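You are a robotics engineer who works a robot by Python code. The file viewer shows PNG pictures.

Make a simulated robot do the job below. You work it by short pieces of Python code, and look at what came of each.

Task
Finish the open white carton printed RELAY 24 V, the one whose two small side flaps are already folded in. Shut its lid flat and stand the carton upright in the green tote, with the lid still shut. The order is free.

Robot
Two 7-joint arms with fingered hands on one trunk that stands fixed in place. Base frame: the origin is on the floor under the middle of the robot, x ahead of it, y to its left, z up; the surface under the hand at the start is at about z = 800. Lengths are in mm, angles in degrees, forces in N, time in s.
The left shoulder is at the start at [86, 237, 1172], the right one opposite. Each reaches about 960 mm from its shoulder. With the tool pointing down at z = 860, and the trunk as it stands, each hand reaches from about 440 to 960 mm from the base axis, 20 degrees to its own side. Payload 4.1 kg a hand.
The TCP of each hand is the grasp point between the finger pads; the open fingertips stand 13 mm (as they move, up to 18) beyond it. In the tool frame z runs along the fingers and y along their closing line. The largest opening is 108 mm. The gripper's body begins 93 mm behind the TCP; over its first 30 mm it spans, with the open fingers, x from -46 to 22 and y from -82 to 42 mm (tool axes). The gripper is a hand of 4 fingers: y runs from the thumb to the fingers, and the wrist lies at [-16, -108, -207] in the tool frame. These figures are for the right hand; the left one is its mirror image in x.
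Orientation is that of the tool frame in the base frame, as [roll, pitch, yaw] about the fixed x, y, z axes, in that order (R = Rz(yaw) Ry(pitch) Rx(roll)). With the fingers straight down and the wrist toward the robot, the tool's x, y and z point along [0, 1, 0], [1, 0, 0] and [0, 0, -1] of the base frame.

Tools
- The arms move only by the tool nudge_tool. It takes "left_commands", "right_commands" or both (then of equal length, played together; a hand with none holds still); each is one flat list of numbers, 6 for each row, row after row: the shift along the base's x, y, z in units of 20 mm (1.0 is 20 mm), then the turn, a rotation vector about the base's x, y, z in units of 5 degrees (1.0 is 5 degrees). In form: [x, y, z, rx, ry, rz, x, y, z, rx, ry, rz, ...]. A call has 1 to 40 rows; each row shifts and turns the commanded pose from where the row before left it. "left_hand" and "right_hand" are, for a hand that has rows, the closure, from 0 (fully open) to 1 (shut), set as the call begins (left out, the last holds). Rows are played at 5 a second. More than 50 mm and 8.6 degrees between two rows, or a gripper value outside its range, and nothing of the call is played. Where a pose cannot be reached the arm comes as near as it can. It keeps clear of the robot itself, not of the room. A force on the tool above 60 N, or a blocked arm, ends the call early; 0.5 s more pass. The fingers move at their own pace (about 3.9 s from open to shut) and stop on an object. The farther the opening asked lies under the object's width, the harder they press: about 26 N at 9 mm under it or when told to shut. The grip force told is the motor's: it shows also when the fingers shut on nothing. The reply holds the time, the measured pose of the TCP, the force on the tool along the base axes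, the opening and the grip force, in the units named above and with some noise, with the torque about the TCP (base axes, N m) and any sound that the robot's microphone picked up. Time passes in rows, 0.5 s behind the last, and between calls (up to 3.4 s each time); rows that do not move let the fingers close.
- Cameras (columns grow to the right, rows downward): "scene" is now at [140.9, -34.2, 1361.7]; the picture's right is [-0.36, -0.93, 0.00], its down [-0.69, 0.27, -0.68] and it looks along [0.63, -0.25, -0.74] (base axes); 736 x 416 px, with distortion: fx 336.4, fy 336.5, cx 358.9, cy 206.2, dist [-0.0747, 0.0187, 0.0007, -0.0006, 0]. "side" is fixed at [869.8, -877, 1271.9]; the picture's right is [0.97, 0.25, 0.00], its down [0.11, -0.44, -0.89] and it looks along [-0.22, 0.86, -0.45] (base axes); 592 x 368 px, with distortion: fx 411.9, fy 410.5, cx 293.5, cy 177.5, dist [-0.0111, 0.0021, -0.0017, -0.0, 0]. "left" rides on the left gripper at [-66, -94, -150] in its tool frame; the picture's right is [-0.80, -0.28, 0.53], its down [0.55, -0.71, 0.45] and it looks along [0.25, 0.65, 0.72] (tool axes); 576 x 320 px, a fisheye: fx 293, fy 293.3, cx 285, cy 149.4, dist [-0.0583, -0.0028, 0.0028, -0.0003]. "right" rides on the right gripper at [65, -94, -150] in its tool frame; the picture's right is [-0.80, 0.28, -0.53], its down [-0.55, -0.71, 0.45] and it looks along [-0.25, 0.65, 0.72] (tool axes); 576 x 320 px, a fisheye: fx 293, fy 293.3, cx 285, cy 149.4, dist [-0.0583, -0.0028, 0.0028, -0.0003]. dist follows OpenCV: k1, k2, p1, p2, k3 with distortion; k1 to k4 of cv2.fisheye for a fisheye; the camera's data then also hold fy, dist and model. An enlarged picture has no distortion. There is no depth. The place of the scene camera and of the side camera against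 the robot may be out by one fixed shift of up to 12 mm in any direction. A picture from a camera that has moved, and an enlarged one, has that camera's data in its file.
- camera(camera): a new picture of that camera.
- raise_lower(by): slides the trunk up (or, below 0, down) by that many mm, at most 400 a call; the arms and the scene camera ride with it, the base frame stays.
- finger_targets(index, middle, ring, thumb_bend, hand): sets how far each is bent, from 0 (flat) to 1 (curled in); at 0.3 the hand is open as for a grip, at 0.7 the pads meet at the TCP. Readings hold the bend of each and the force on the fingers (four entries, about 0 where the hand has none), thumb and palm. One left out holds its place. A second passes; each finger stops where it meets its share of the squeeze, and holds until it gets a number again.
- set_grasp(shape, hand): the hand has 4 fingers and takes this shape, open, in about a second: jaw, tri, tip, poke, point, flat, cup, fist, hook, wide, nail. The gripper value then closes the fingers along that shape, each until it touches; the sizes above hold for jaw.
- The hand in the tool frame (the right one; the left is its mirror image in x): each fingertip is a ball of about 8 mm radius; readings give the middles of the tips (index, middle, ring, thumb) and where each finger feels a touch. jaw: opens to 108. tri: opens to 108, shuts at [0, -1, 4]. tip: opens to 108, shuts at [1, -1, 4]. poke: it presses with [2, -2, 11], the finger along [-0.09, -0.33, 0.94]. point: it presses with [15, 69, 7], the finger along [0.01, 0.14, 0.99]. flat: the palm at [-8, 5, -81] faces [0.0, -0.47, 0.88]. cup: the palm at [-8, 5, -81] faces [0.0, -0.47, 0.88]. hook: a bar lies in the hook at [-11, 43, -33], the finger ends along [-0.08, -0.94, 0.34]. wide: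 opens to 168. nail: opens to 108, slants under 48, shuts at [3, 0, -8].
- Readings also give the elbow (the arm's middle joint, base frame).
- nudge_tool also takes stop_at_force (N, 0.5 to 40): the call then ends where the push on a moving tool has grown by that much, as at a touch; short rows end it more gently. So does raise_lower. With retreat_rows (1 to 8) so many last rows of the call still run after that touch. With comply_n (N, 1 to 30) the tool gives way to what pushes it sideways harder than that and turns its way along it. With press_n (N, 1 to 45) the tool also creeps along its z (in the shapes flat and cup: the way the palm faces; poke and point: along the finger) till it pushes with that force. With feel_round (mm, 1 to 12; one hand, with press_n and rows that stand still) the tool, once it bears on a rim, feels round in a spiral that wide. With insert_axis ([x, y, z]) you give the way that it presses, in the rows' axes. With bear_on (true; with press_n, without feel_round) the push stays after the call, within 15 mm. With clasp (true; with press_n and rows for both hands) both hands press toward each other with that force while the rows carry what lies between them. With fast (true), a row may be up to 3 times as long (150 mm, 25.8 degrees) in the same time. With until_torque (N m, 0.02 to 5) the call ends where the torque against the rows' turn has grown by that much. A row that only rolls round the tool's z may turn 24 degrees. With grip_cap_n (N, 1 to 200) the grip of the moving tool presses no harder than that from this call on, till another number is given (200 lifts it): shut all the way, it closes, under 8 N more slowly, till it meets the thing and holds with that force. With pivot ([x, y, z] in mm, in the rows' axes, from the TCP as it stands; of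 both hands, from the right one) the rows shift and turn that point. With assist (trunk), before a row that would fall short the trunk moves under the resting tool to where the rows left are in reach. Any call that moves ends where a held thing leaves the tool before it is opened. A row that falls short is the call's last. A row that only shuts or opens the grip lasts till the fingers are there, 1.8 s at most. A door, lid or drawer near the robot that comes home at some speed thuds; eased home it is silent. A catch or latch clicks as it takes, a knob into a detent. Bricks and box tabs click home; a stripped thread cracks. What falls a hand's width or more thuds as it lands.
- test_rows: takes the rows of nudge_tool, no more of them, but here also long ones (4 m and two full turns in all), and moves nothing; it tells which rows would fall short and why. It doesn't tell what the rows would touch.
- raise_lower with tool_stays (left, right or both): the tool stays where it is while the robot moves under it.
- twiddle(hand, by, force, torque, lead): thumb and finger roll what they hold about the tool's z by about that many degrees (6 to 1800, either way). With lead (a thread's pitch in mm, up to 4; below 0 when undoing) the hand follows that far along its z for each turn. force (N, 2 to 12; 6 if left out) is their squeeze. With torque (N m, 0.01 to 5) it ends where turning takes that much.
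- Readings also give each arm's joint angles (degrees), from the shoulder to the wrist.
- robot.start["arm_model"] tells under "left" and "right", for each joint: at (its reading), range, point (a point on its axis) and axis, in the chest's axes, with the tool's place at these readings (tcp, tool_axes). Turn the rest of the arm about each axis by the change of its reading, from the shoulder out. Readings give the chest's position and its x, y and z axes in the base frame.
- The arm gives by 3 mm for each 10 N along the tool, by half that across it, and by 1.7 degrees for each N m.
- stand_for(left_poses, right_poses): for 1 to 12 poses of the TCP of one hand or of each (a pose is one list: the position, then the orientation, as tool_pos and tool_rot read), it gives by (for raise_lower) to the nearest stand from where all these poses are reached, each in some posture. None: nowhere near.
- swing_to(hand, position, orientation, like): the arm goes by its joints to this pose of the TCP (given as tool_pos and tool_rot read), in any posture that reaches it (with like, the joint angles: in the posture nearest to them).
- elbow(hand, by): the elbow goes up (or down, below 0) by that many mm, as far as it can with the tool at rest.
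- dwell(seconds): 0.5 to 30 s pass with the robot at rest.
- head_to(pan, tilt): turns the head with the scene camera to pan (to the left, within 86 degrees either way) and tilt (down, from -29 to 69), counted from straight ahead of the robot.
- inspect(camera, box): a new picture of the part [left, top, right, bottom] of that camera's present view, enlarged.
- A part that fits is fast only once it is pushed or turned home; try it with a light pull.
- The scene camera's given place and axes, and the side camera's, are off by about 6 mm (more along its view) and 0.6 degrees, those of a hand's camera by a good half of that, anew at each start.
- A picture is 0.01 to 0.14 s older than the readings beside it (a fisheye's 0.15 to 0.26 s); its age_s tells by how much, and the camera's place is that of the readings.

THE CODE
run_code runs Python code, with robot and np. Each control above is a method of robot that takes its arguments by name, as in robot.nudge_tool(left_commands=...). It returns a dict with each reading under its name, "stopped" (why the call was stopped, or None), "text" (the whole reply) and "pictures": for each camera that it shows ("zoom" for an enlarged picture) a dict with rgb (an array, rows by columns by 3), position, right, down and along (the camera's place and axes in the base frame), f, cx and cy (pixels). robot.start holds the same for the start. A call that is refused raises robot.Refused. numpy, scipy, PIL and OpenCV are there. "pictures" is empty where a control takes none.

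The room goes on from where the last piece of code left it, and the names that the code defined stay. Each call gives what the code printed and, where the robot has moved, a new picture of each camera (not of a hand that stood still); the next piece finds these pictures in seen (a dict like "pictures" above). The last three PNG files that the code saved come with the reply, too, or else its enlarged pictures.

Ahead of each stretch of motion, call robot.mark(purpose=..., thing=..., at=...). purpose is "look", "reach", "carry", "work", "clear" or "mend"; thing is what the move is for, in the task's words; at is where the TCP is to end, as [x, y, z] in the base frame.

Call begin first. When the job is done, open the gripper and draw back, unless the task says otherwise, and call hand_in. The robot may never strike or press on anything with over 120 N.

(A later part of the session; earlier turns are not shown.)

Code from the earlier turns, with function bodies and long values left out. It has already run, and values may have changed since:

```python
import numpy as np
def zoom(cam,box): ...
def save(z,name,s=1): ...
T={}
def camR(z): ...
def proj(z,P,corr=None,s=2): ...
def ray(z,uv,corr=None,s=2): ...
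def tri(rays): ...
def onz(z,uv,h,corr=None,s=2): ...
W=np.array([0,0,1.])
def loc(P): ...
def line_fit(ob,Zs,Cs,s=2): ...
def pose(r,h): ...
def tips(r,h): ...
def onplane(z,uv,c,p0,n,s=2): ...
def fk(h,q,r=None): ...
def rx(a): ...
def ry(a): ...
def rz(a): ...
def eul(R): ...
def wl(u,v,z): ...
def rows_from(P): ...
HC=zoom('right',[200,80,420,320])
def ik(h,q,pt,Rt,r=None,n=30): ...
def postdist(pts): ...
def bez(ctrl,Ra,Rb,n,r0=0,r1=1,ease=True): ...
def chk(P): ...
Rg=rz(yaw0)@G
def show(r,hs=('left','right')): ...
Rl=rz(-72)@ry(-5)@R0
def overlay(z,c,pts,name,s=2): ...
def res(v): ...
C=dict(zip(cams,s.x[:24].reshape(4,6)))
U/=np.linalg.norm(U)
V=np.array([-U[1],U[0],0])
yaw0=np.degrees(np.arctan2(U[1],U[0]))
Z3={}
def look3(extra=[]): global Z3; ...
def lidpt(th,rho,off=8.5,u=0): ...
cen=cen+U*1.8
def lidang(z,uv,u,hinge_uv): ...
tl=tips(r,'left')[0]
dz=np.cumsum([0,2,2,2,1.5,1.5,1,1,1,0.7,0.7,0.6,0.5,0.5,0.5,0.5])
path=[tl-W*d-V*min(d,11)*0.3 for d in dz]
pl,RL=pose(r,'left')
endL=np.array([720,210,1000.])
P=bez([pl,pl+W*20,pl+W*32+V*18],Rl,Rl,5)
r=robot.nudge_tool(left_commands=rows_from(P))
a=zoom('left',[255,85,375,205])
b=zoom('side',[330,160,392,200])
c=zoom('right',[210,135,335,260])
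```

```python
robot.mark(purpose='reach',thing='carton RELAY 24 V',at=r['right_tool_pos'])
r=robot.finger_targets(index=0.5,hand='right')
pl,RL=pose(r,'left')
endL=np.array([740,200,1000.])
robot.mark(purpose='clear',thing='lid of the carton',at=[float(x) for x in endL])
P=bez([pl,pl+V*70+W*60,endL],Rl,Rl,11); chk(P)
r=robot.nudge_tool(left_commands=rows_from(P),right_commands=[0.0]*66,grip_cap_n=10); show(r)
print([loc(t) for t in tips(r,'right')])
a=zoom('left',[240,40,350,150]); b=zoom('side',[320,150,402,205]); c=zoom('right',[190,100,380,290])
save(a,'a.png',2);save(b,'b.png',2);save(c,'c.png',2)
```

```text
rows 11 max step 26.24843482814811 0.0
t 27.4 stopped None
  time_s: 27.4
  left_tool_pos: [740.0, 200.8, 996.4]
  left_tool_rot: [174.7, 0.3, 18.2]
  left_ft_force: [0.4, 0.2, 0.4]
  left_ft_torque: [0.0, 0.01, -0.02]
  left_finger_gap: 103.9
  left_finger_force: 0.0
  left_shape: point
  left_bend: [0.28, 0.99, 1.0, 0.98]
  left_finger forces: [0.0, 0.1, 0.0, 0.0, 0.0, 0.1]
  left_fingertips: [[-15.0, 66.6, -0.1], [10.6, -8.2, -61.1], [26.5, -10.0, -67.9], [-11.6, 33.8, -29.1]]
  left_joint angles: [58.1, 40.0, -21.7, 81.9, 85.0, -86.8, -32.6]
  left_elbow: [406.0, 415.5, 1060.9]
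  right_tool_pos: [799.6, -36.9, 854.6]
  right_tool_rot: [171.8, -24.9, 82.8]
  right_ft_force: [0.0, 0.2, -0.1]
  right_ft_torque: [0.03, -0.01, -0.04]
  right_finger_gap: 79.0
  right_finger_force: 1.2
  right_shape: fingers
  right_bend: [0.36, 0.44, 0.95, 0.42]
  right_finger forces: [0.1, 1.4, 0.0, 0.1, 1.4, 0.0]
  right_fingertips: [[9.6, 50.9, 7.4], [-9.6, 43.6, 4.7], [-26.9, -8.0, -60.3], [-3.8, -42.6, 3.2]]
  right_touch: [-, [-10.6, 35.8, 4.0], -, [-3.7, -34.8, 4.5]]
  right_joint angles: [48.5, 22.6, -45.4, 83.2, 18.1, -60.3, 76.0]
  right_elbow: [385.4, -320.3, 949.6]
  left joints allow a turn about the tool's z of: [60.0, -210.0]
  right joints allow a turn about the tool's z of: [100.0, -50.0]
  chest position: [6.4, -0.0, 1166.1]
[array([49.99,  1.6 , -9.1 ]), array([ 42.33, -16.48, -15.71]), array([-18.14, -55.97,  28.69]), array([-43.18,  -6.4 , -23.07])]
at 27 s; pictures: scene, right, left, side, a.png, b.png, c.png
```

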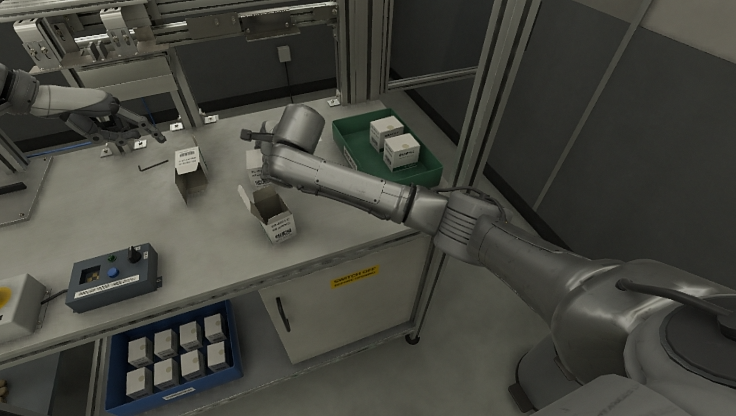

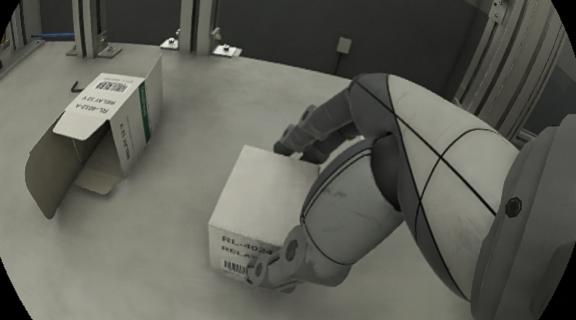

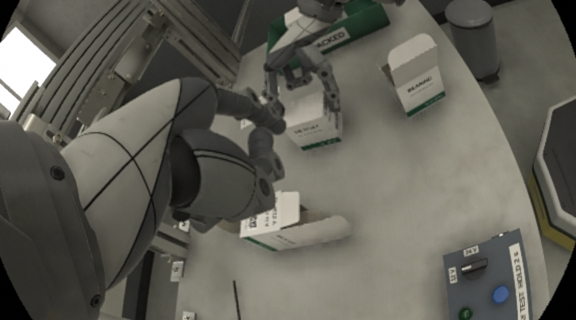

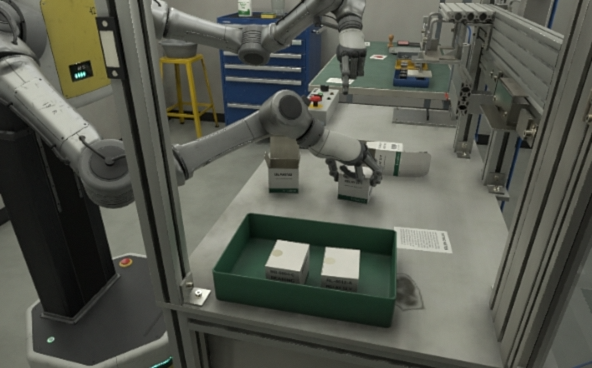

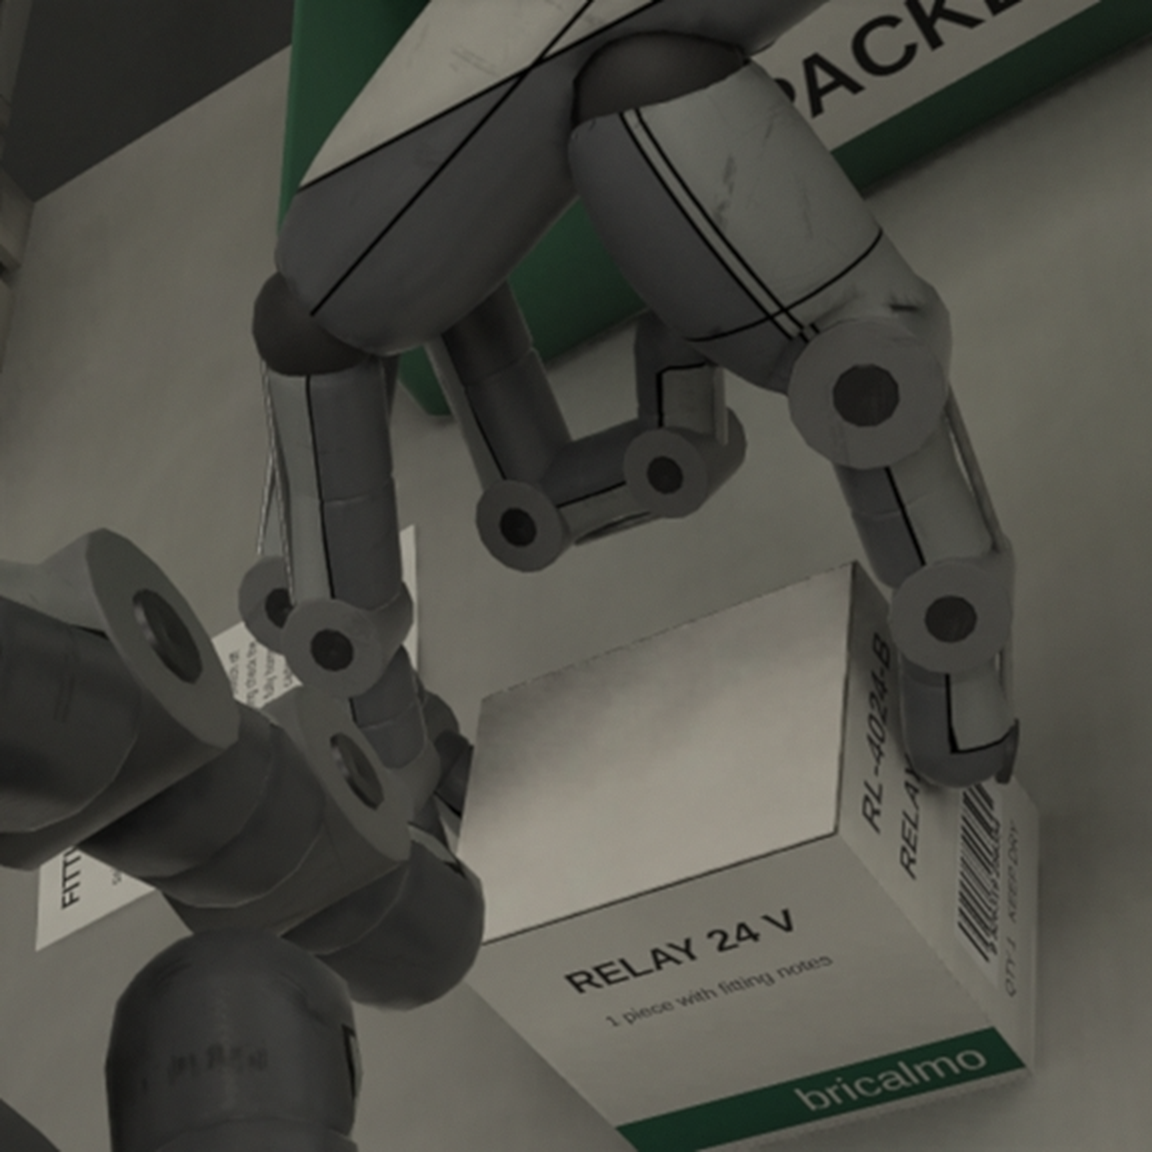

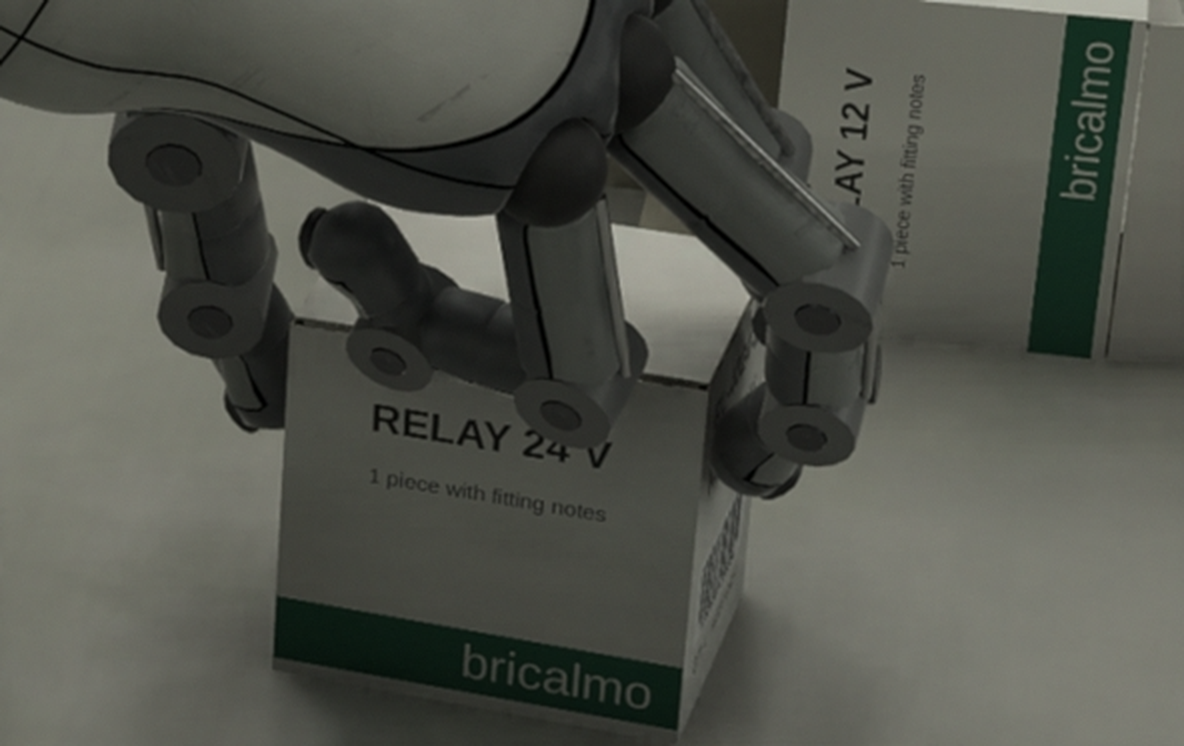

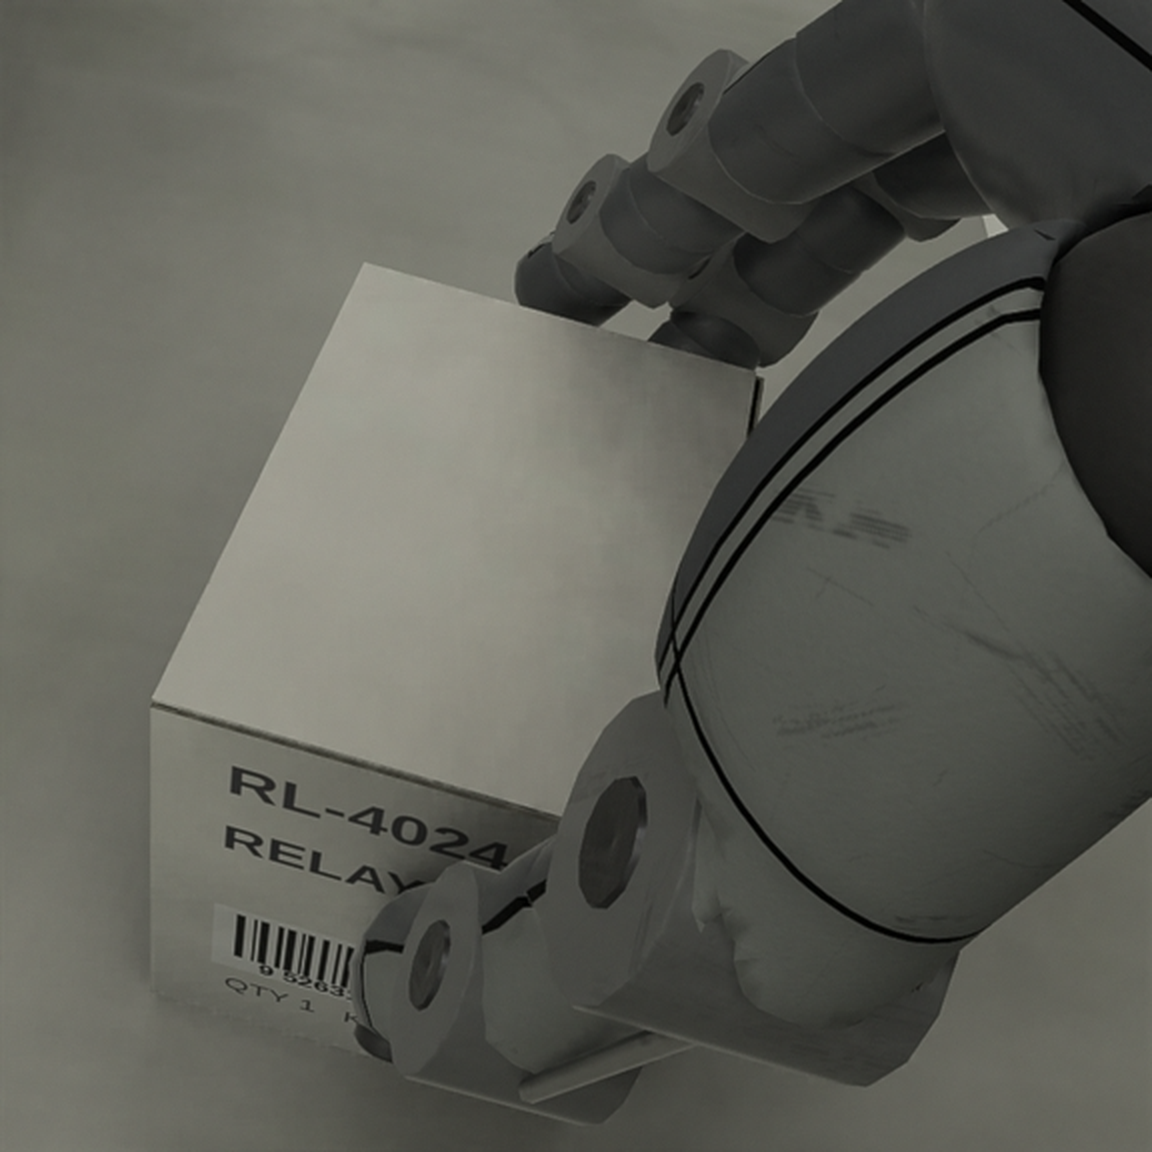

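```python
robot.mark(purpose='reach',thing='carton RELAY 24 V',at=r['right_tool_pos'])
r=robot.finger_targets(index=0.5,middle=0.5,thumb_bend=0.5,hand='right'); show(r,('right',))
print([loc(t) for t in tips(r,'right')])
TC=[tri([ray(T['scene'],a,C['scene']),ray(T['side'],b,C['side'])])[0] for a,b in [((333,222),(1018,177)),((733,131),(1012,517)),((1093,535),(113,378)),((618,675),(288,89))]]
print(TC)
print('inner rim near',[onz(T['scene'],uv,860.5,C['scene']) for uv in [(700,645),(850,604),(1050,549)]])
print('inner rim left',[onz(T['scene'],uv,860.5,C['scene']) for uv in [(600,637),(500,481),(400,324)]])
print('from right cam: near',[onz(HC,uv,860.5,C['right']) for uv in [(30,530),(390,721)]],'left',[onz(HC,uv,860.5,C['right']) for uv in [(20,482),(280,58)]],'bearing',[onz(HC,uv,870.7,C['right']) for uv in [(334,442),(475,531)]])
```

```text
t 28.3 stopped None
  time_s: 28.3
  right_tool_pos: [799.5, -36.9, 854.5]
  right_tool_rot: [171.8, -24.9, 82.8]
  right_ft_force: [0.4, 0.4, -0.4]
  right_mean force: [-0.19, 0.24, -0.25]
  right_ft_torque: [-0.02, 0.0, -0.01]
  right_finger_gap: 76.8
  right_finger_force: 3.6
  right_shape: fingers
  right_bend: [0.38, 0.45, 0.95, 0.44]
  right_finger forces: [0.0, 3.7, 0.1, 0.0, 3.5, 0.0]
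  right_fingertips: [[9.9, 48.7, 5.9], [-9.6, 42.0, 4.8], [-26.9, -8.0, -60.3], [-3.8, -41.1, 3.0]]
  right_touch: [-, [-10.4, 36.5, 4.0], -, [-3.9, -34.7, 4.0]]
  right_joint angles: [48.5, 22.6, -45.4, 83.2, 18.1, -60.3, 76.0]
  right_elbow: [385.4, -320.3, 949.6]
  chest position: [6.5, -0.1, 1166.1]
[array([47.5 ,  1.38, -8.02]), array([ 40.66, -16.35, -16.11]), array([-18.24, -55.98,  28.59]), array([-41.82,  -6.59, -22.8 ])]
[array([ 896.94, -242.94,  861.04]), array([ 900.62, -418.48,  860.82]), array([ 625.44, -423.69,  859.54]), array([ 620.14, -247.2 ,  859.91])]
inner rim near [array([ 622.8 , -276.96,  860.5 ]), array([ 622.8 , -330.87,  860.5 ]), array([ 622.95, -405.96,  860.5 ])]
inner rim left [array([ 637.99, -248.46,  860.5 ]), array([ 723.64, -246.84,  860.5 ]), array([ 823.39, -245.18,  860.5 ])]
from right cam: near [array([ 622.22, -259.25,  860.5 ]), array([ 626.51, -398.66,  860.5 ])] left [array([ 634.18, -248.56,  860.5 ]), array([ 869.17, -242.08,  860.5 ])] bearing [array([ 704.2 , -336.08,  870.7 ]), array([ 704.63, -402.87,  870.7 ])]
at 28 s; pictures: scene, side
```

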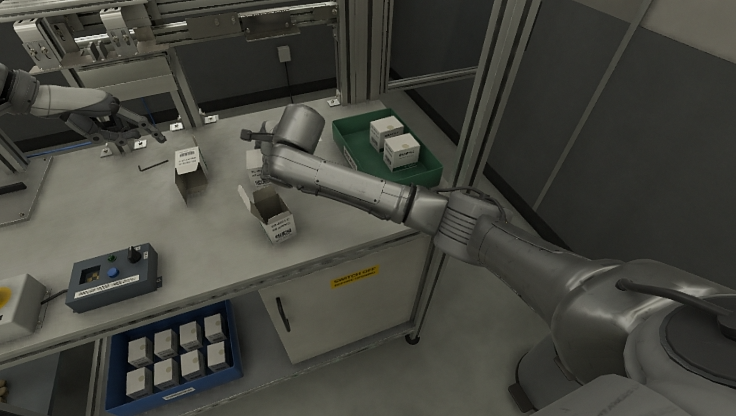

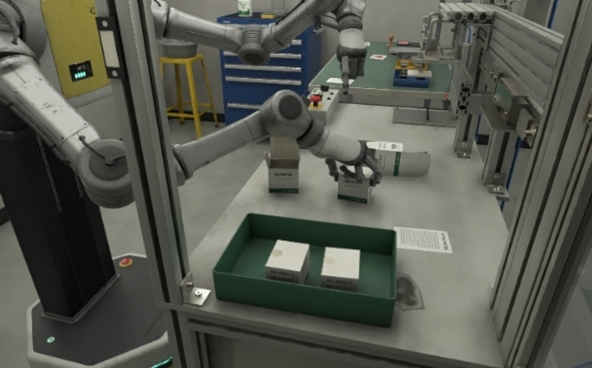

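```python
r=robot.dwell(seconds=2.5); show(r,('right',))
print([loc(t) for t in tips(r,'right')])
p0,Rm=pose(r,'right')
offc=cen+V*0.5-p0   # TCP -> middle of carton top
dy=-89-yaw0
Rp=rz(dy)@Rg
topP=np.array([665,-320,870.7])
pp=topP-rz(dy)@offc
above=pp+[0,0,88]
PC=bez([p0,p0+[0,0,110],p0+[-10,-60,135],above+[40,70,45],above+[0,0,30],above],Rg,Rp,26,r0=0.08,r1=0.95); chk(PC)
q=r['right_joint angles']
for a,b in PC+[(pp,Rp)]:
    q,e=ik('right',q,a,b,r); pts=fk('right',q,r)[2]; print(a.round(),q.round(),pts[3].round(),pts[5].round(),postdist(pts).round())
print(robot.test_rows(right_commands=rows_from(PC+[(pp,Rp)]))['text'])
```

```text
t 30.8 stopped None
  time_s: 30.8
  right_tool_pos: [799.6, -36.9, 854.5]
  right_tool_rot: [171.8, -24.9, 82.8]
  right_ft_force: [-0.6, -1.5, -0.2]
  right_mean force: [-0.06, -0.19, -0.07]
  right_ft_torque: [-0.01, 0.06, 0.04]
  right_finger_gap: 73.8
  right_finger_force: 3.4
  right_shape: fingers
  right_bend: [0.4, 0.45, 0.95, 0.44]
  right_finger forces: [0.0, 3.4, 0.1, 0.0, 3.4, 0.0]
  right_fingertips: [[10.3, 46.5, 6.0], [-9.6, 42.0, 4.8], [-26.9, -8.0, -60.3], [-3.8, -41.1, 3.0]]
  right_touch: [-, [-10.5, 35.1, 4.1], -, [-3.6, -35.0, 4.1]]
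  right_joint angles: [48.5, 22.6, -45.4, 83.2, 18.1, -60.3, 76.0]
  right_elbow: [385.4, -320.3, 949.6]
  chest position: [6.5, -0.1, 1166.1]
[array([45.44,  1.93, -8.22]), array([ 40.76, -16.33, -16.11]), array([-18.14, -55.97,  28.59]), array([-41.72,  -6.58, -22.8 ])]
rows 26 max step 21.81930264728004 5.1652328154596
[800. -37. 854.] [ 49.  22. -45.  82.  19. -60.  76.] [ 390. -319.  951.] [ 653. -114. 1020.] [163. 154. 303.]
[800. -37. 859.] [ 49.  23. -45.  83.  19. -60.  76.] [ 391. -320.  953.] [ 653. -114. 1025.] [161. 152. 303.]
[800. -37. 866.] [ 49.  23. -45.  83.  20. -61.  75.] [ 393. -321.  956.] [ 653. -115. 1032.] [159. 151. 303.]
[799. -38. 876.] [ 50.  23. -45.  84.  20. -62.  75.] [ 395. -322.  960.] [ 653. -115. 1041.] [157. 149. 302.]
[799. -39. 887.] [ 50.  24. -44.  85.  21. -63.  75.] [ 398. -325.  964.] [ 652. -117. 1052.] [153. 146. 301.]
[798. -42. 900.] [ 51.  23. -44.  86.  19. -67.  78.] [ 400. -322.  966.] [ 647. -111. 1065.] [153. 147. 305.]
[797. -48. 913.] [ 51.  23. -43.  88.  17. -71.  81.] [ 402. -321.  968.] [ 642. -107. 1079.] [152. 148. 308.]
[794. -56. 928.] [ 52.  23. -42.  90.  15. -75.  84.] [ 403. -320.  970.] [ 635. -105. 1093.] [151. 148. 309.]
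[789. -67. 941.] [ 52.  23. -41.  92.  13. -80.  87.] [ 404. -321.  971.] [ 628. -104. 1106.] [150. 148. 308.]
[783. -82. 952.] [ 52.  24. -41.  94.  12. -85.  90.] [ 403. -323.  971.] [ 619. -106. 1117.] [149. 147. 305.]
[776. -99. 961.] [ 51.  24. -40.  96.  10. -89.  92.] [ 402. -326.  971.] [ 610. -109. 1126.] [149. 146. 301.]
[ 767. -117.  967.] [ 51.  24. -39.  98.   8. -94.  95.] [ 400. -330.  969.] [ 601. -112. 1132.] [149. 146. 293.]
[ 758. -135.  972.] [ 50.  25. -38.  99.   6. -99.  97.] [ 397. -333.  967.] [ 593. -116. 1137.] [150. 146. 284.]
[ 748. -155.  976.] [  49.   25.  -38.  101.    4. -103.  100.] [ 394. -336.  964.] [ 586. -121. 1141.] [151. 146. 274.]
[ 738. -174.  978.] [  49.   25.  -37.  102.    2. -108.  102.] [ 391. -339.  961.] [ 580. -126. 1143.] [152. 147. 265.]
[ 728. -193.  979.] [  48.   26.  -36.  103.    1. -112.  104.] [ 388. -342.  958.] [ 574. -131. 1145.] [153. 147. 255.]
[ 718. -211.  980.] [  47.   26.  -35.  104.   -1. -115.  106.] [ 385. -345.  955.] [ 570. -136. 1145.] [155. 148. 246.]
[ 708. -229.  979.] [  45.   23.  -32.  104.   -6. -115.  104.] [ 378. -334.  942.] [ 567. -142. 1145.] [166. 157. 239.]
[ 699. -246.  978.] [  43.   16.  -23.  102.  -19. -115.   96.] [ 367. -294.  915.] [ 565. -147. 1143.] [197. 186. 230.]
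[ 690. -262.  976.] [  41.    8.  -15.  100.  -31. -115.   89.] [ 356. -252.  899.] [ 564. -154. 1141.] [231. 213. 221.]
[ 682. -276.  973.] [  40.    6.  -12.   99.  -36. -115.   87.] [ 351. -238.  893.] [ 564. -159. 1139.] [244. 220. 213.]
[ 675. -288.  970.] [  40.    4.   -9.   98.  -40. -115.   87.] [ 347. -231.  890.] [ 564. -165. 1135.] [252. 221. 206.]
[ 669. -299.  966.] [  39.    4.   -7.   98.  -43. -115.   87.] [ 344. -227.  887.] [ 565. -170. 1131.] [257. 220. 200.]
[ 664. -308.  962.] [  39.    3.   -6.   97.  -45. -115.   88.] [ 341. -224.  885.] [ 566. -174. 1127.] [261. 219. 195.]
[ 660. -314.  956.] [  38.    3.   -6.   98.  -45. -115.   88.] [ 337. -227.  881.] [ 563. -180. 1121.] [262. 215. 188.]
[ 658. -318.  950.] [  37.    3.   -6.   98.  -44. -114.   88.] [ 332. -229.  877.] [ 561. -183. 1116.] [264. 213. 185.]
[ 658. -319.  946.] [  36.    3.   -6.   98.  -44. -114.   88.] [ 329. -230.  874.] [ 560. -184. 1111.] [266. 212. 184.]
[ 658. -319.  858.] [  28.    2.   -8.   94.  -44. -105.   97.] [ 283. -228.  842.] [ 560. -184. 1023.] [302. 215. 184.]
every row is in reach
right fingertips at the last pose, as now bent (base frame): [[667.0, -365.0, 862.0], [648.0, -361.0, 854.0], [608.0, -303.0, 899.0], [657.0, -278.0, 848.0]]
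at 31 s; pictures: scene, side
```

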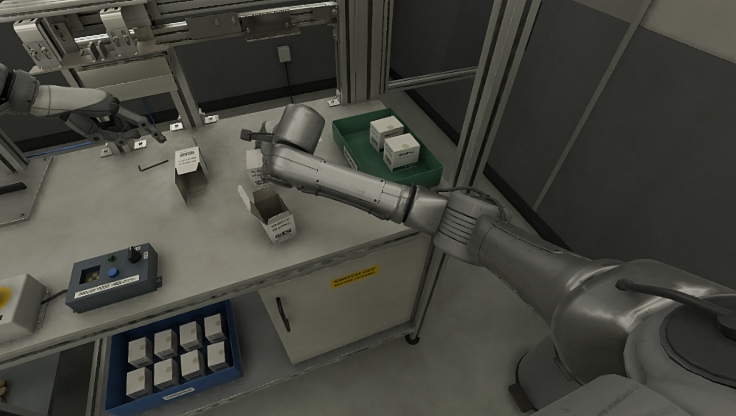

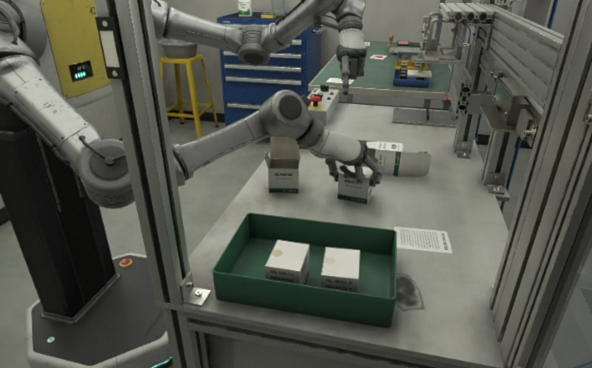

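```python
r=robot.dwell(seconds=4.5); show(r,('right',))
print([loc(t) for t in tips(r,'right')])
dy=-87-yaw0
Rp=rz(dy)@Rg
pp=topP-rz(dy)@offc
above=pp+[0,0,78]
PC=bez([p0,p0+[0,0,85],p0+[0,-60,95],above+[70,60,10],above+[10,0,10],above],Rg,Rp,24,r0=0.08,r1=1); chk(PC)
q=r['right_joint angles']
for a,b in PC+[(pp,Rp)]:
    q,e=ik('right',q,a,b,r); pts=fk('right',q,r)[2]; print(a.round(),q.round(),pts[3].round(),pts[5].round(),postdist(pts).round())
print(robot.test_rows(right_commands=rows_from(PC+[(pp,Rp)]))['text'])
G0=zoom('right',[190,100,380,290]); save(G0,'a.png',2)
```

```text
t 35.3 stopped None
  time_s: 35.3
  right_tool_pos: [799.6, -36.9, 854.5]
  right_tool_rot: [171.8, -24.9, 82.8]
  right_ft_force: [0.8, 0.3, 0.0]
  right_mean force: [-0.1, -0.06, 0.01]
  right_ft_torque: [0.0, 0.01, -0.04]
  right_finger_gap: 73.8
  right_finger_force: 3.1
  right_shape: fingers
  right_bend: [0.4, 0.45, 0.95, 0.44]
  right_finger forces: [0.0, 3.5, 0.0, 0.0, 3.4, 0.0]
  right_fingertips: [[10.3, 46.5, 6.0], [-9.6, 42.0, 4.8], [-26.9, -8.0, -60.3], [-3.8, -41.1, 3.0]]
  right_touch: [-, [-9.2, 35.4, 4.3], -, [-4.0, -35.1, 4.3]]
  right_joint angles: [48.5, 22.6, -45.4, 83.2, 18.1, -60.3, 76.0]
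  right_elbow: [385.4, -320.3, 949.6]
  chest position: [6.5, -0.0, 1166.1]
[array([45.44,  1.93, -8.22]), array([ 40.76, -16.33, -16.11]), array([-18.14, -55.97,  28.59]), array([-41.72,  -6.58, -22.8 ])]
rows 24 max step 21.878467096807075 5.1606594114904585
[800. -37. 854.] [ 49.  22. -45.  82.  19. -60.  76.] [ 390. -319.  951.] [ 653. -114. 1020.] [163. 154. 303.]
[800. -37. 860.] [ 49.  23. -45.  83.  19. -60.  76.] [ 392. -320.  953.] [ 653. -114. 1025.] [161. 152. 303.]
[800. -37. 867.] [ 49.  23. -45.  83.  20. -61.  75.] [ 393. -321.  956.] [ 653. -115. 1032.] [159. 151. 303.]
[799. -39. 876.] [ 50.  23. -45.  84.  20. -62.  75.] [ 395. -323.  960.] [ 653. -116. 1042.] [156. 148. 301.]
[799. -42. 888.] [ 50.  24. -44.  85.  20. -64.  76.] [ 397. -325.  963.] [ 651. -117. 1053.] [154. 146. 300.]
[798. -49. 900.] [ 50.  24. -43.  87.  18. -67.  79.] [ 398. -325.  965.] [ 646. -115. 1065.] [153. 146. 301.]
[796. -59. 911.] [ 50.  24. -43.  89.  17. -71.  82.] [ 398. -327.  965.] [ 640. -115. 1077.] [152. 146. 299.]
[792. -73. 921.] [ 50.  24. -42.  91.  15. -75.  84.] [ 397. -330.  965.] [ 632. -118. 1086.] [151. 144. 295.]
[787. -90. 928.] [ 49.  25. -41.  93.  13. -79.  87.] [ 394. -334.  963.] [ 624. -122. 1093.] [152. 143. 289.]
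[ 781. -108.  933.] [ 49.  25. -40.  95.  10. -84.  90.] [ 391. -339.  960.] [ 616. -127. 1099.] [152. 143. 283.]
[ 774. -128.  937.] [ 48.  26. -39.  96.   8. -88.  93.] [ 387. -344.  957.] [ 608. -132. 1102.] [154. 143. 277.]
[ 766. -147.  940.] [ 47.  26. -39.  98.   6. -92.  96.] [ 383. -348.  953.] [ 600. -137. 1105.] [156. 143. 267.]
[ 757. -167.  942.] [ 46.  27. -38. 100.   4. -96.  98.] [ 378. -352.  950.] [ 593. -142. 1107.] [159. 144. 257.]
[ 748. -187.  943.] [  45.   27.  -37.  101.    2. -100.  101.] [ 374. -355.  946.] [ 587. -147. 1108.] [161. 144. 247.]
[ 738. -206.  944.] [  44.   27.  -36.  102.    1. -104.  103.] [ 370. -358.  943.] [ 581. -153. 1109.] [164. 145. 237.]
[ 728. -225.  944.] [  43.   27.  -36.  103.   -1. -108.  105.] [ 366. -361.  940.] [ 576. -158. 1109.] [167. 145. 228.]
[ 718. -242.  944.] [  43.   27.  -35.  103.   -3. -111.  107.] [ 363. -363.  937.] [ 573. -163. 1110.] [170. 145. 219.]
[ 708. -258.  944.] [  42.   28.  -34.  104.   -4. -114.  109.] [ 359. -365.  934.] [ 569. -168. 1109.] [173. 145. 211.]
[ 699. -273.  944.] [  41.   26.  -31.  104.   -8. -115.  108.] [ 354. -358.  925.] [ 567. -173. 1109.] [180. 150. 204.]
[ 690. -286.  943.] [  39.   21.  -26.  102.  -16. -115.  103.] [ 346. -333.  905.] [ 564. -177. 1108.] [196. 166. 198.]
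[ 681. -297.  942.] [  37.   15.  -19.  101.  -25. -115.   96.] [ 337. -298.  888.] [ 562. -181. 1107.] [219. 184. 191.]
[ 674. -306.  941.] [  36.   11.  -15.  100.  -31. -115.   93.] [ 332. -278.  880.] [ 560. -185. 1106.] [233. 193. 186.]
[ 667. -313.  940.] [  35.    9.  -12.  100.  -35. -115.   92.] [ 329. -268.  876.] [ 559. -187. 1105.] [242. 197. 183.]
[ 661. -317.  938.] [  35.    8.  -11.  100.  -37. -115.   92.] [ 326. -261.  873.] [ 557. -188. 1103.] [248. 199. 181.]
[ 657. -319.  936.] [  35.    7.  -10.  100.  -39. -115.   92.] [ 324. -257.  870.] [ 556. -188. 1101.] [253. 202. 181.]
[ 657. -319.  858.] [  28.    6.  -12.   96.  -39. -107.   99.] [ 283. -256.  842.] [ 556. -188. 1023.] [287. 206. 181.]
every row is in reach
right fingertips at the last pose, as now bent (base frame): [[669.0, -365.0, 862.0], [650.0, -361.0, 854.0], [608.0, -305.0, 899.0], [656.0, -279.0, 848.0]]
at 35 s; pictures: scene, side, a.png
```

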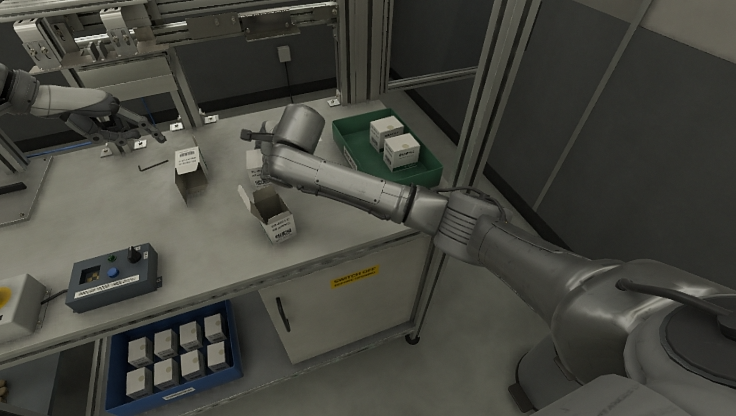

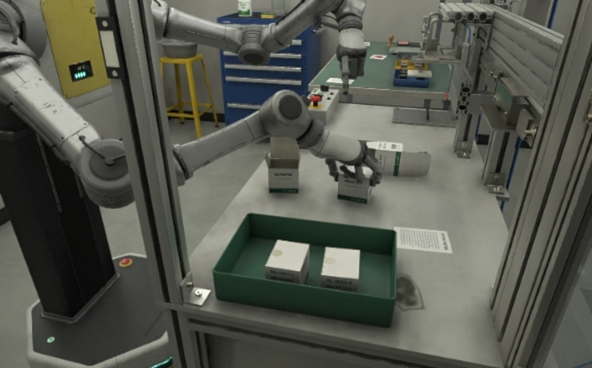

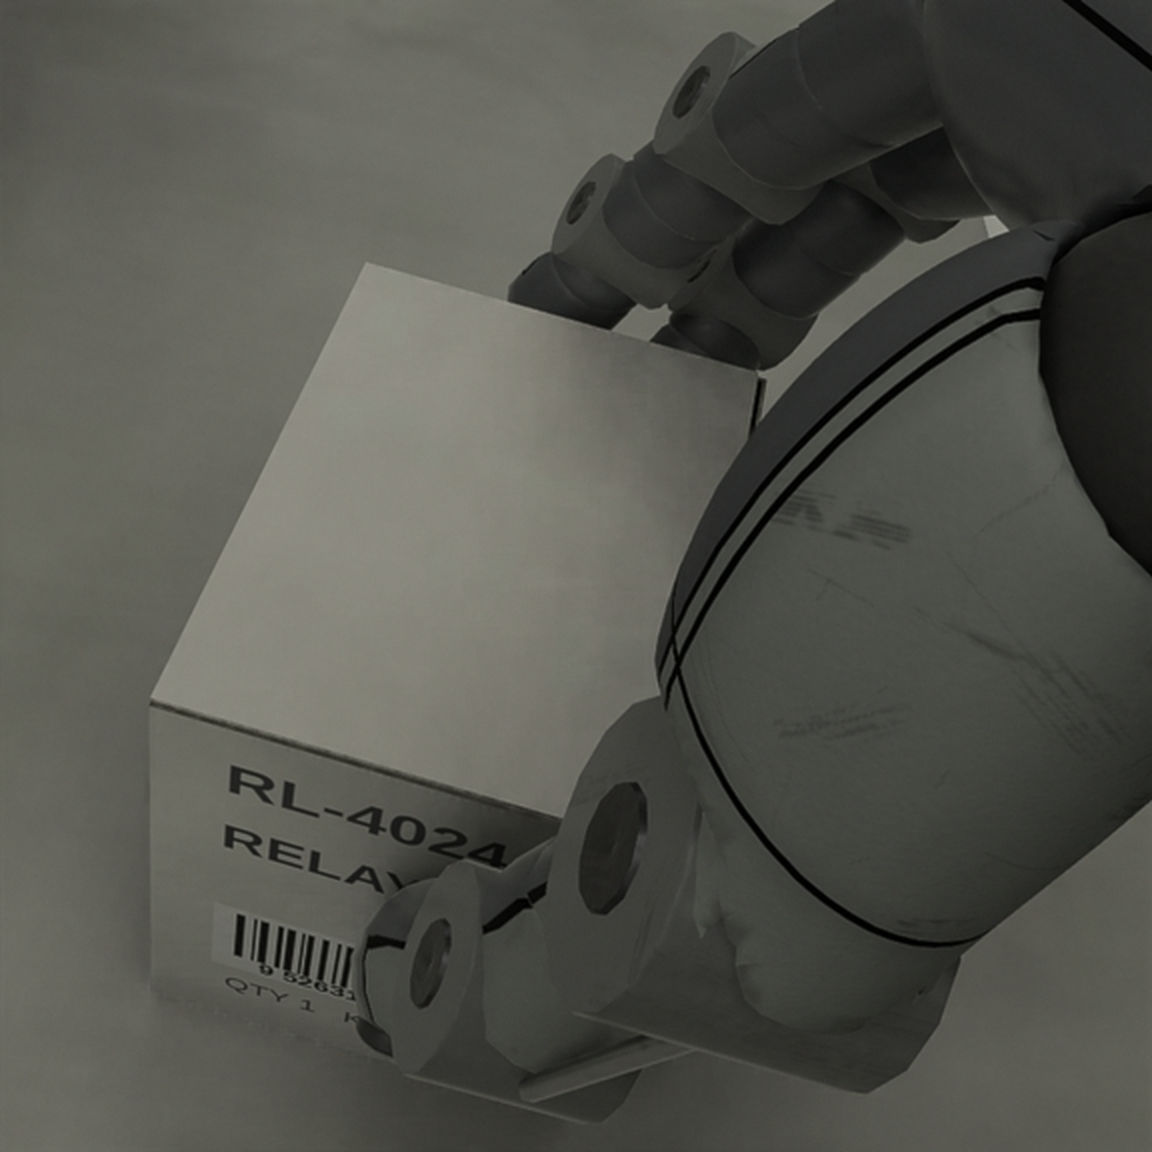

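```python
r=robot.finger_targets(index=0.58,hand='right'); show(r,('right',))
print([loc(t) for t in tips(r,'right')])
```

```text
t 36.2 stopped None
  time_s: 36.2
  right_tool_pos: [799.6, -36.9, 854.7]
  right_tool_rot: [171.8, -24.9, 82.8]
  right_ft_force: [-0.2, -0.1, 0.8]
  right_mean force: [0.25, -0.16, -0.01]
  right_ft_torque: [-0.01, 0.04, -0.02]
  right_finger_gap: 68.8
  right_finger_force: 4.6
  right_shape: fingers
  right_bend: [0.45, 0.46, 0.95, 0.43]
  right_finger forces: [2.8, 2.6, 0.0, 0.0, 5.2, 0.1]
  right_fingertips: [[11.0, 38.4, 6.3], [-9.4, 40.0, 5.1], [-26.9, -8.0, -60.3], [-4.1, -42.6, 2.7]]
  right_touch: [[10.1, 34.1, 5.3], [-10.0, 34.3, 4.5], -, [-3.9, -36.2, 3.7]]
  right_joint angles: [48.5, 22.6, -45.4, 83.2, 18.1, -60.4, 76.0]
  right_elbow: [385.4, -320.3, 949.6]
  chest position: [6.4, -0.0, 1166.1]
[array([37.47,  3.2 , -9.04]), array([ 38.82, -15.9 , -16.35]), array([-18.14, -55.97,  28.79]), array([-43.25,  -6.88, -22.65])]
at 36 s; pictures: scene, right, side
```

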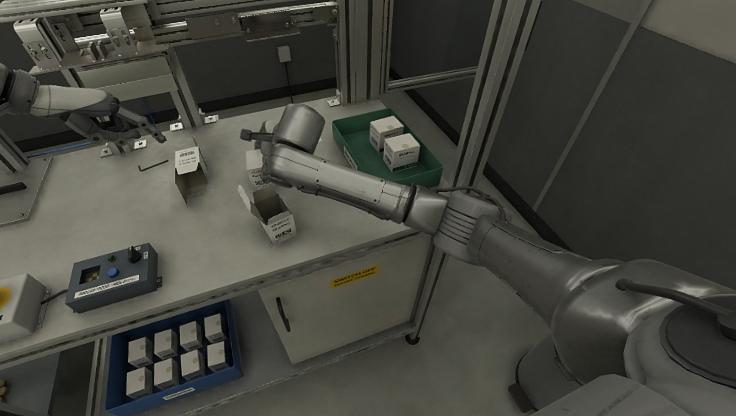

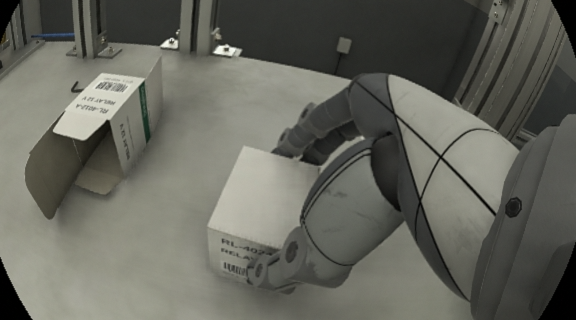

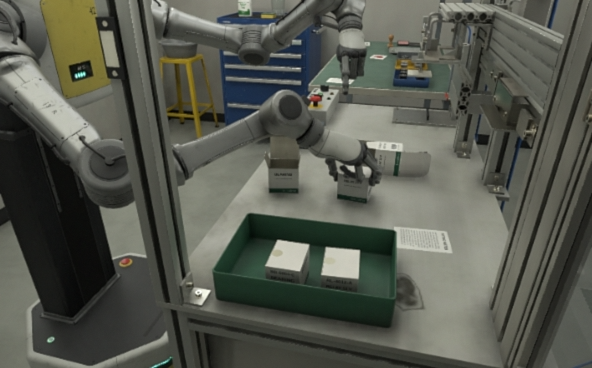

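```python
offc=cen+V*0.5-U*1.7-p0
pp=topP-rz(dy)@offc
above=pp+[0,0,78]
PC=bez([p0,p0+[0,0,85],p0+[0,-60,95],above+[70,60,10],above+[10,0,10],above],Rg,Rp,28,r0=0.08,r1=1); chk(PC)
robot.mark(purpose='carry',thing='carton RELAY 24 V',at=[float(x) for x in pp])
r=robot.nudge_tool(right_commands=rows_from(PC)); show(r,('right',))
print(above,eul(Rp))
G1=zoom('right',[150,70,400,320]); save(G1,'a.png',2)
G2=zoom('side',[190,150,350,290]); save(G2,'b.png',2)
G3=zoom('scene',[320,100,480,210]); save(G3,'c.png',2)
```

```text
rows 28 max step 18.837626526098074 4.426189504252305
t 42.2 stopped None
  time_s: 42.2
  right_tool_pos: [658.7, -319.6, 935.5]
  right_tool_rot: [171.9, -24.7, 2.8]
  right_ft_force: [-0.2, 0.0, 0.0]
  right_ft_torque: [-0.04, -0.01, 0.0]
  right_finger_gap: 68.7
  right_finger_force: 5.3
  right_shape: fingers
  right_bend: [0.45, 0.46, 0.95, 0.43]
  right_finger forces: [2.5, 2.7, 0.0, 0.1, 5.2, 0.0]
  right_fingertips: [[11.0, 38.4, 6.3], [-9.4, 40.0, 5.1], [-26.9, -8.0, -60.3], [-4.1, -42.6, 2.7]]
  right_touch: [[10.5, 34.4, 5.2], [-10.0, 33.9, 4.4], -, [-3.8, -35.8, 4.3]]
  right_joint angles: [34.8, 7.6, -10.6, 100.3, -38.8, -115.8, 91.2]
  right_elbow: [322.4, -258.3, 871.0]
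  right joints allow a turn about the tool's z of: [50.0, -340.0]
  chest position: [6.0, -0.1, 1166.1]
[ 657.55 -320.62  935.51] [172.   -25.     2.92]
at 42 s; pictures: scene, right, side, a.png, b.png, c.png
```

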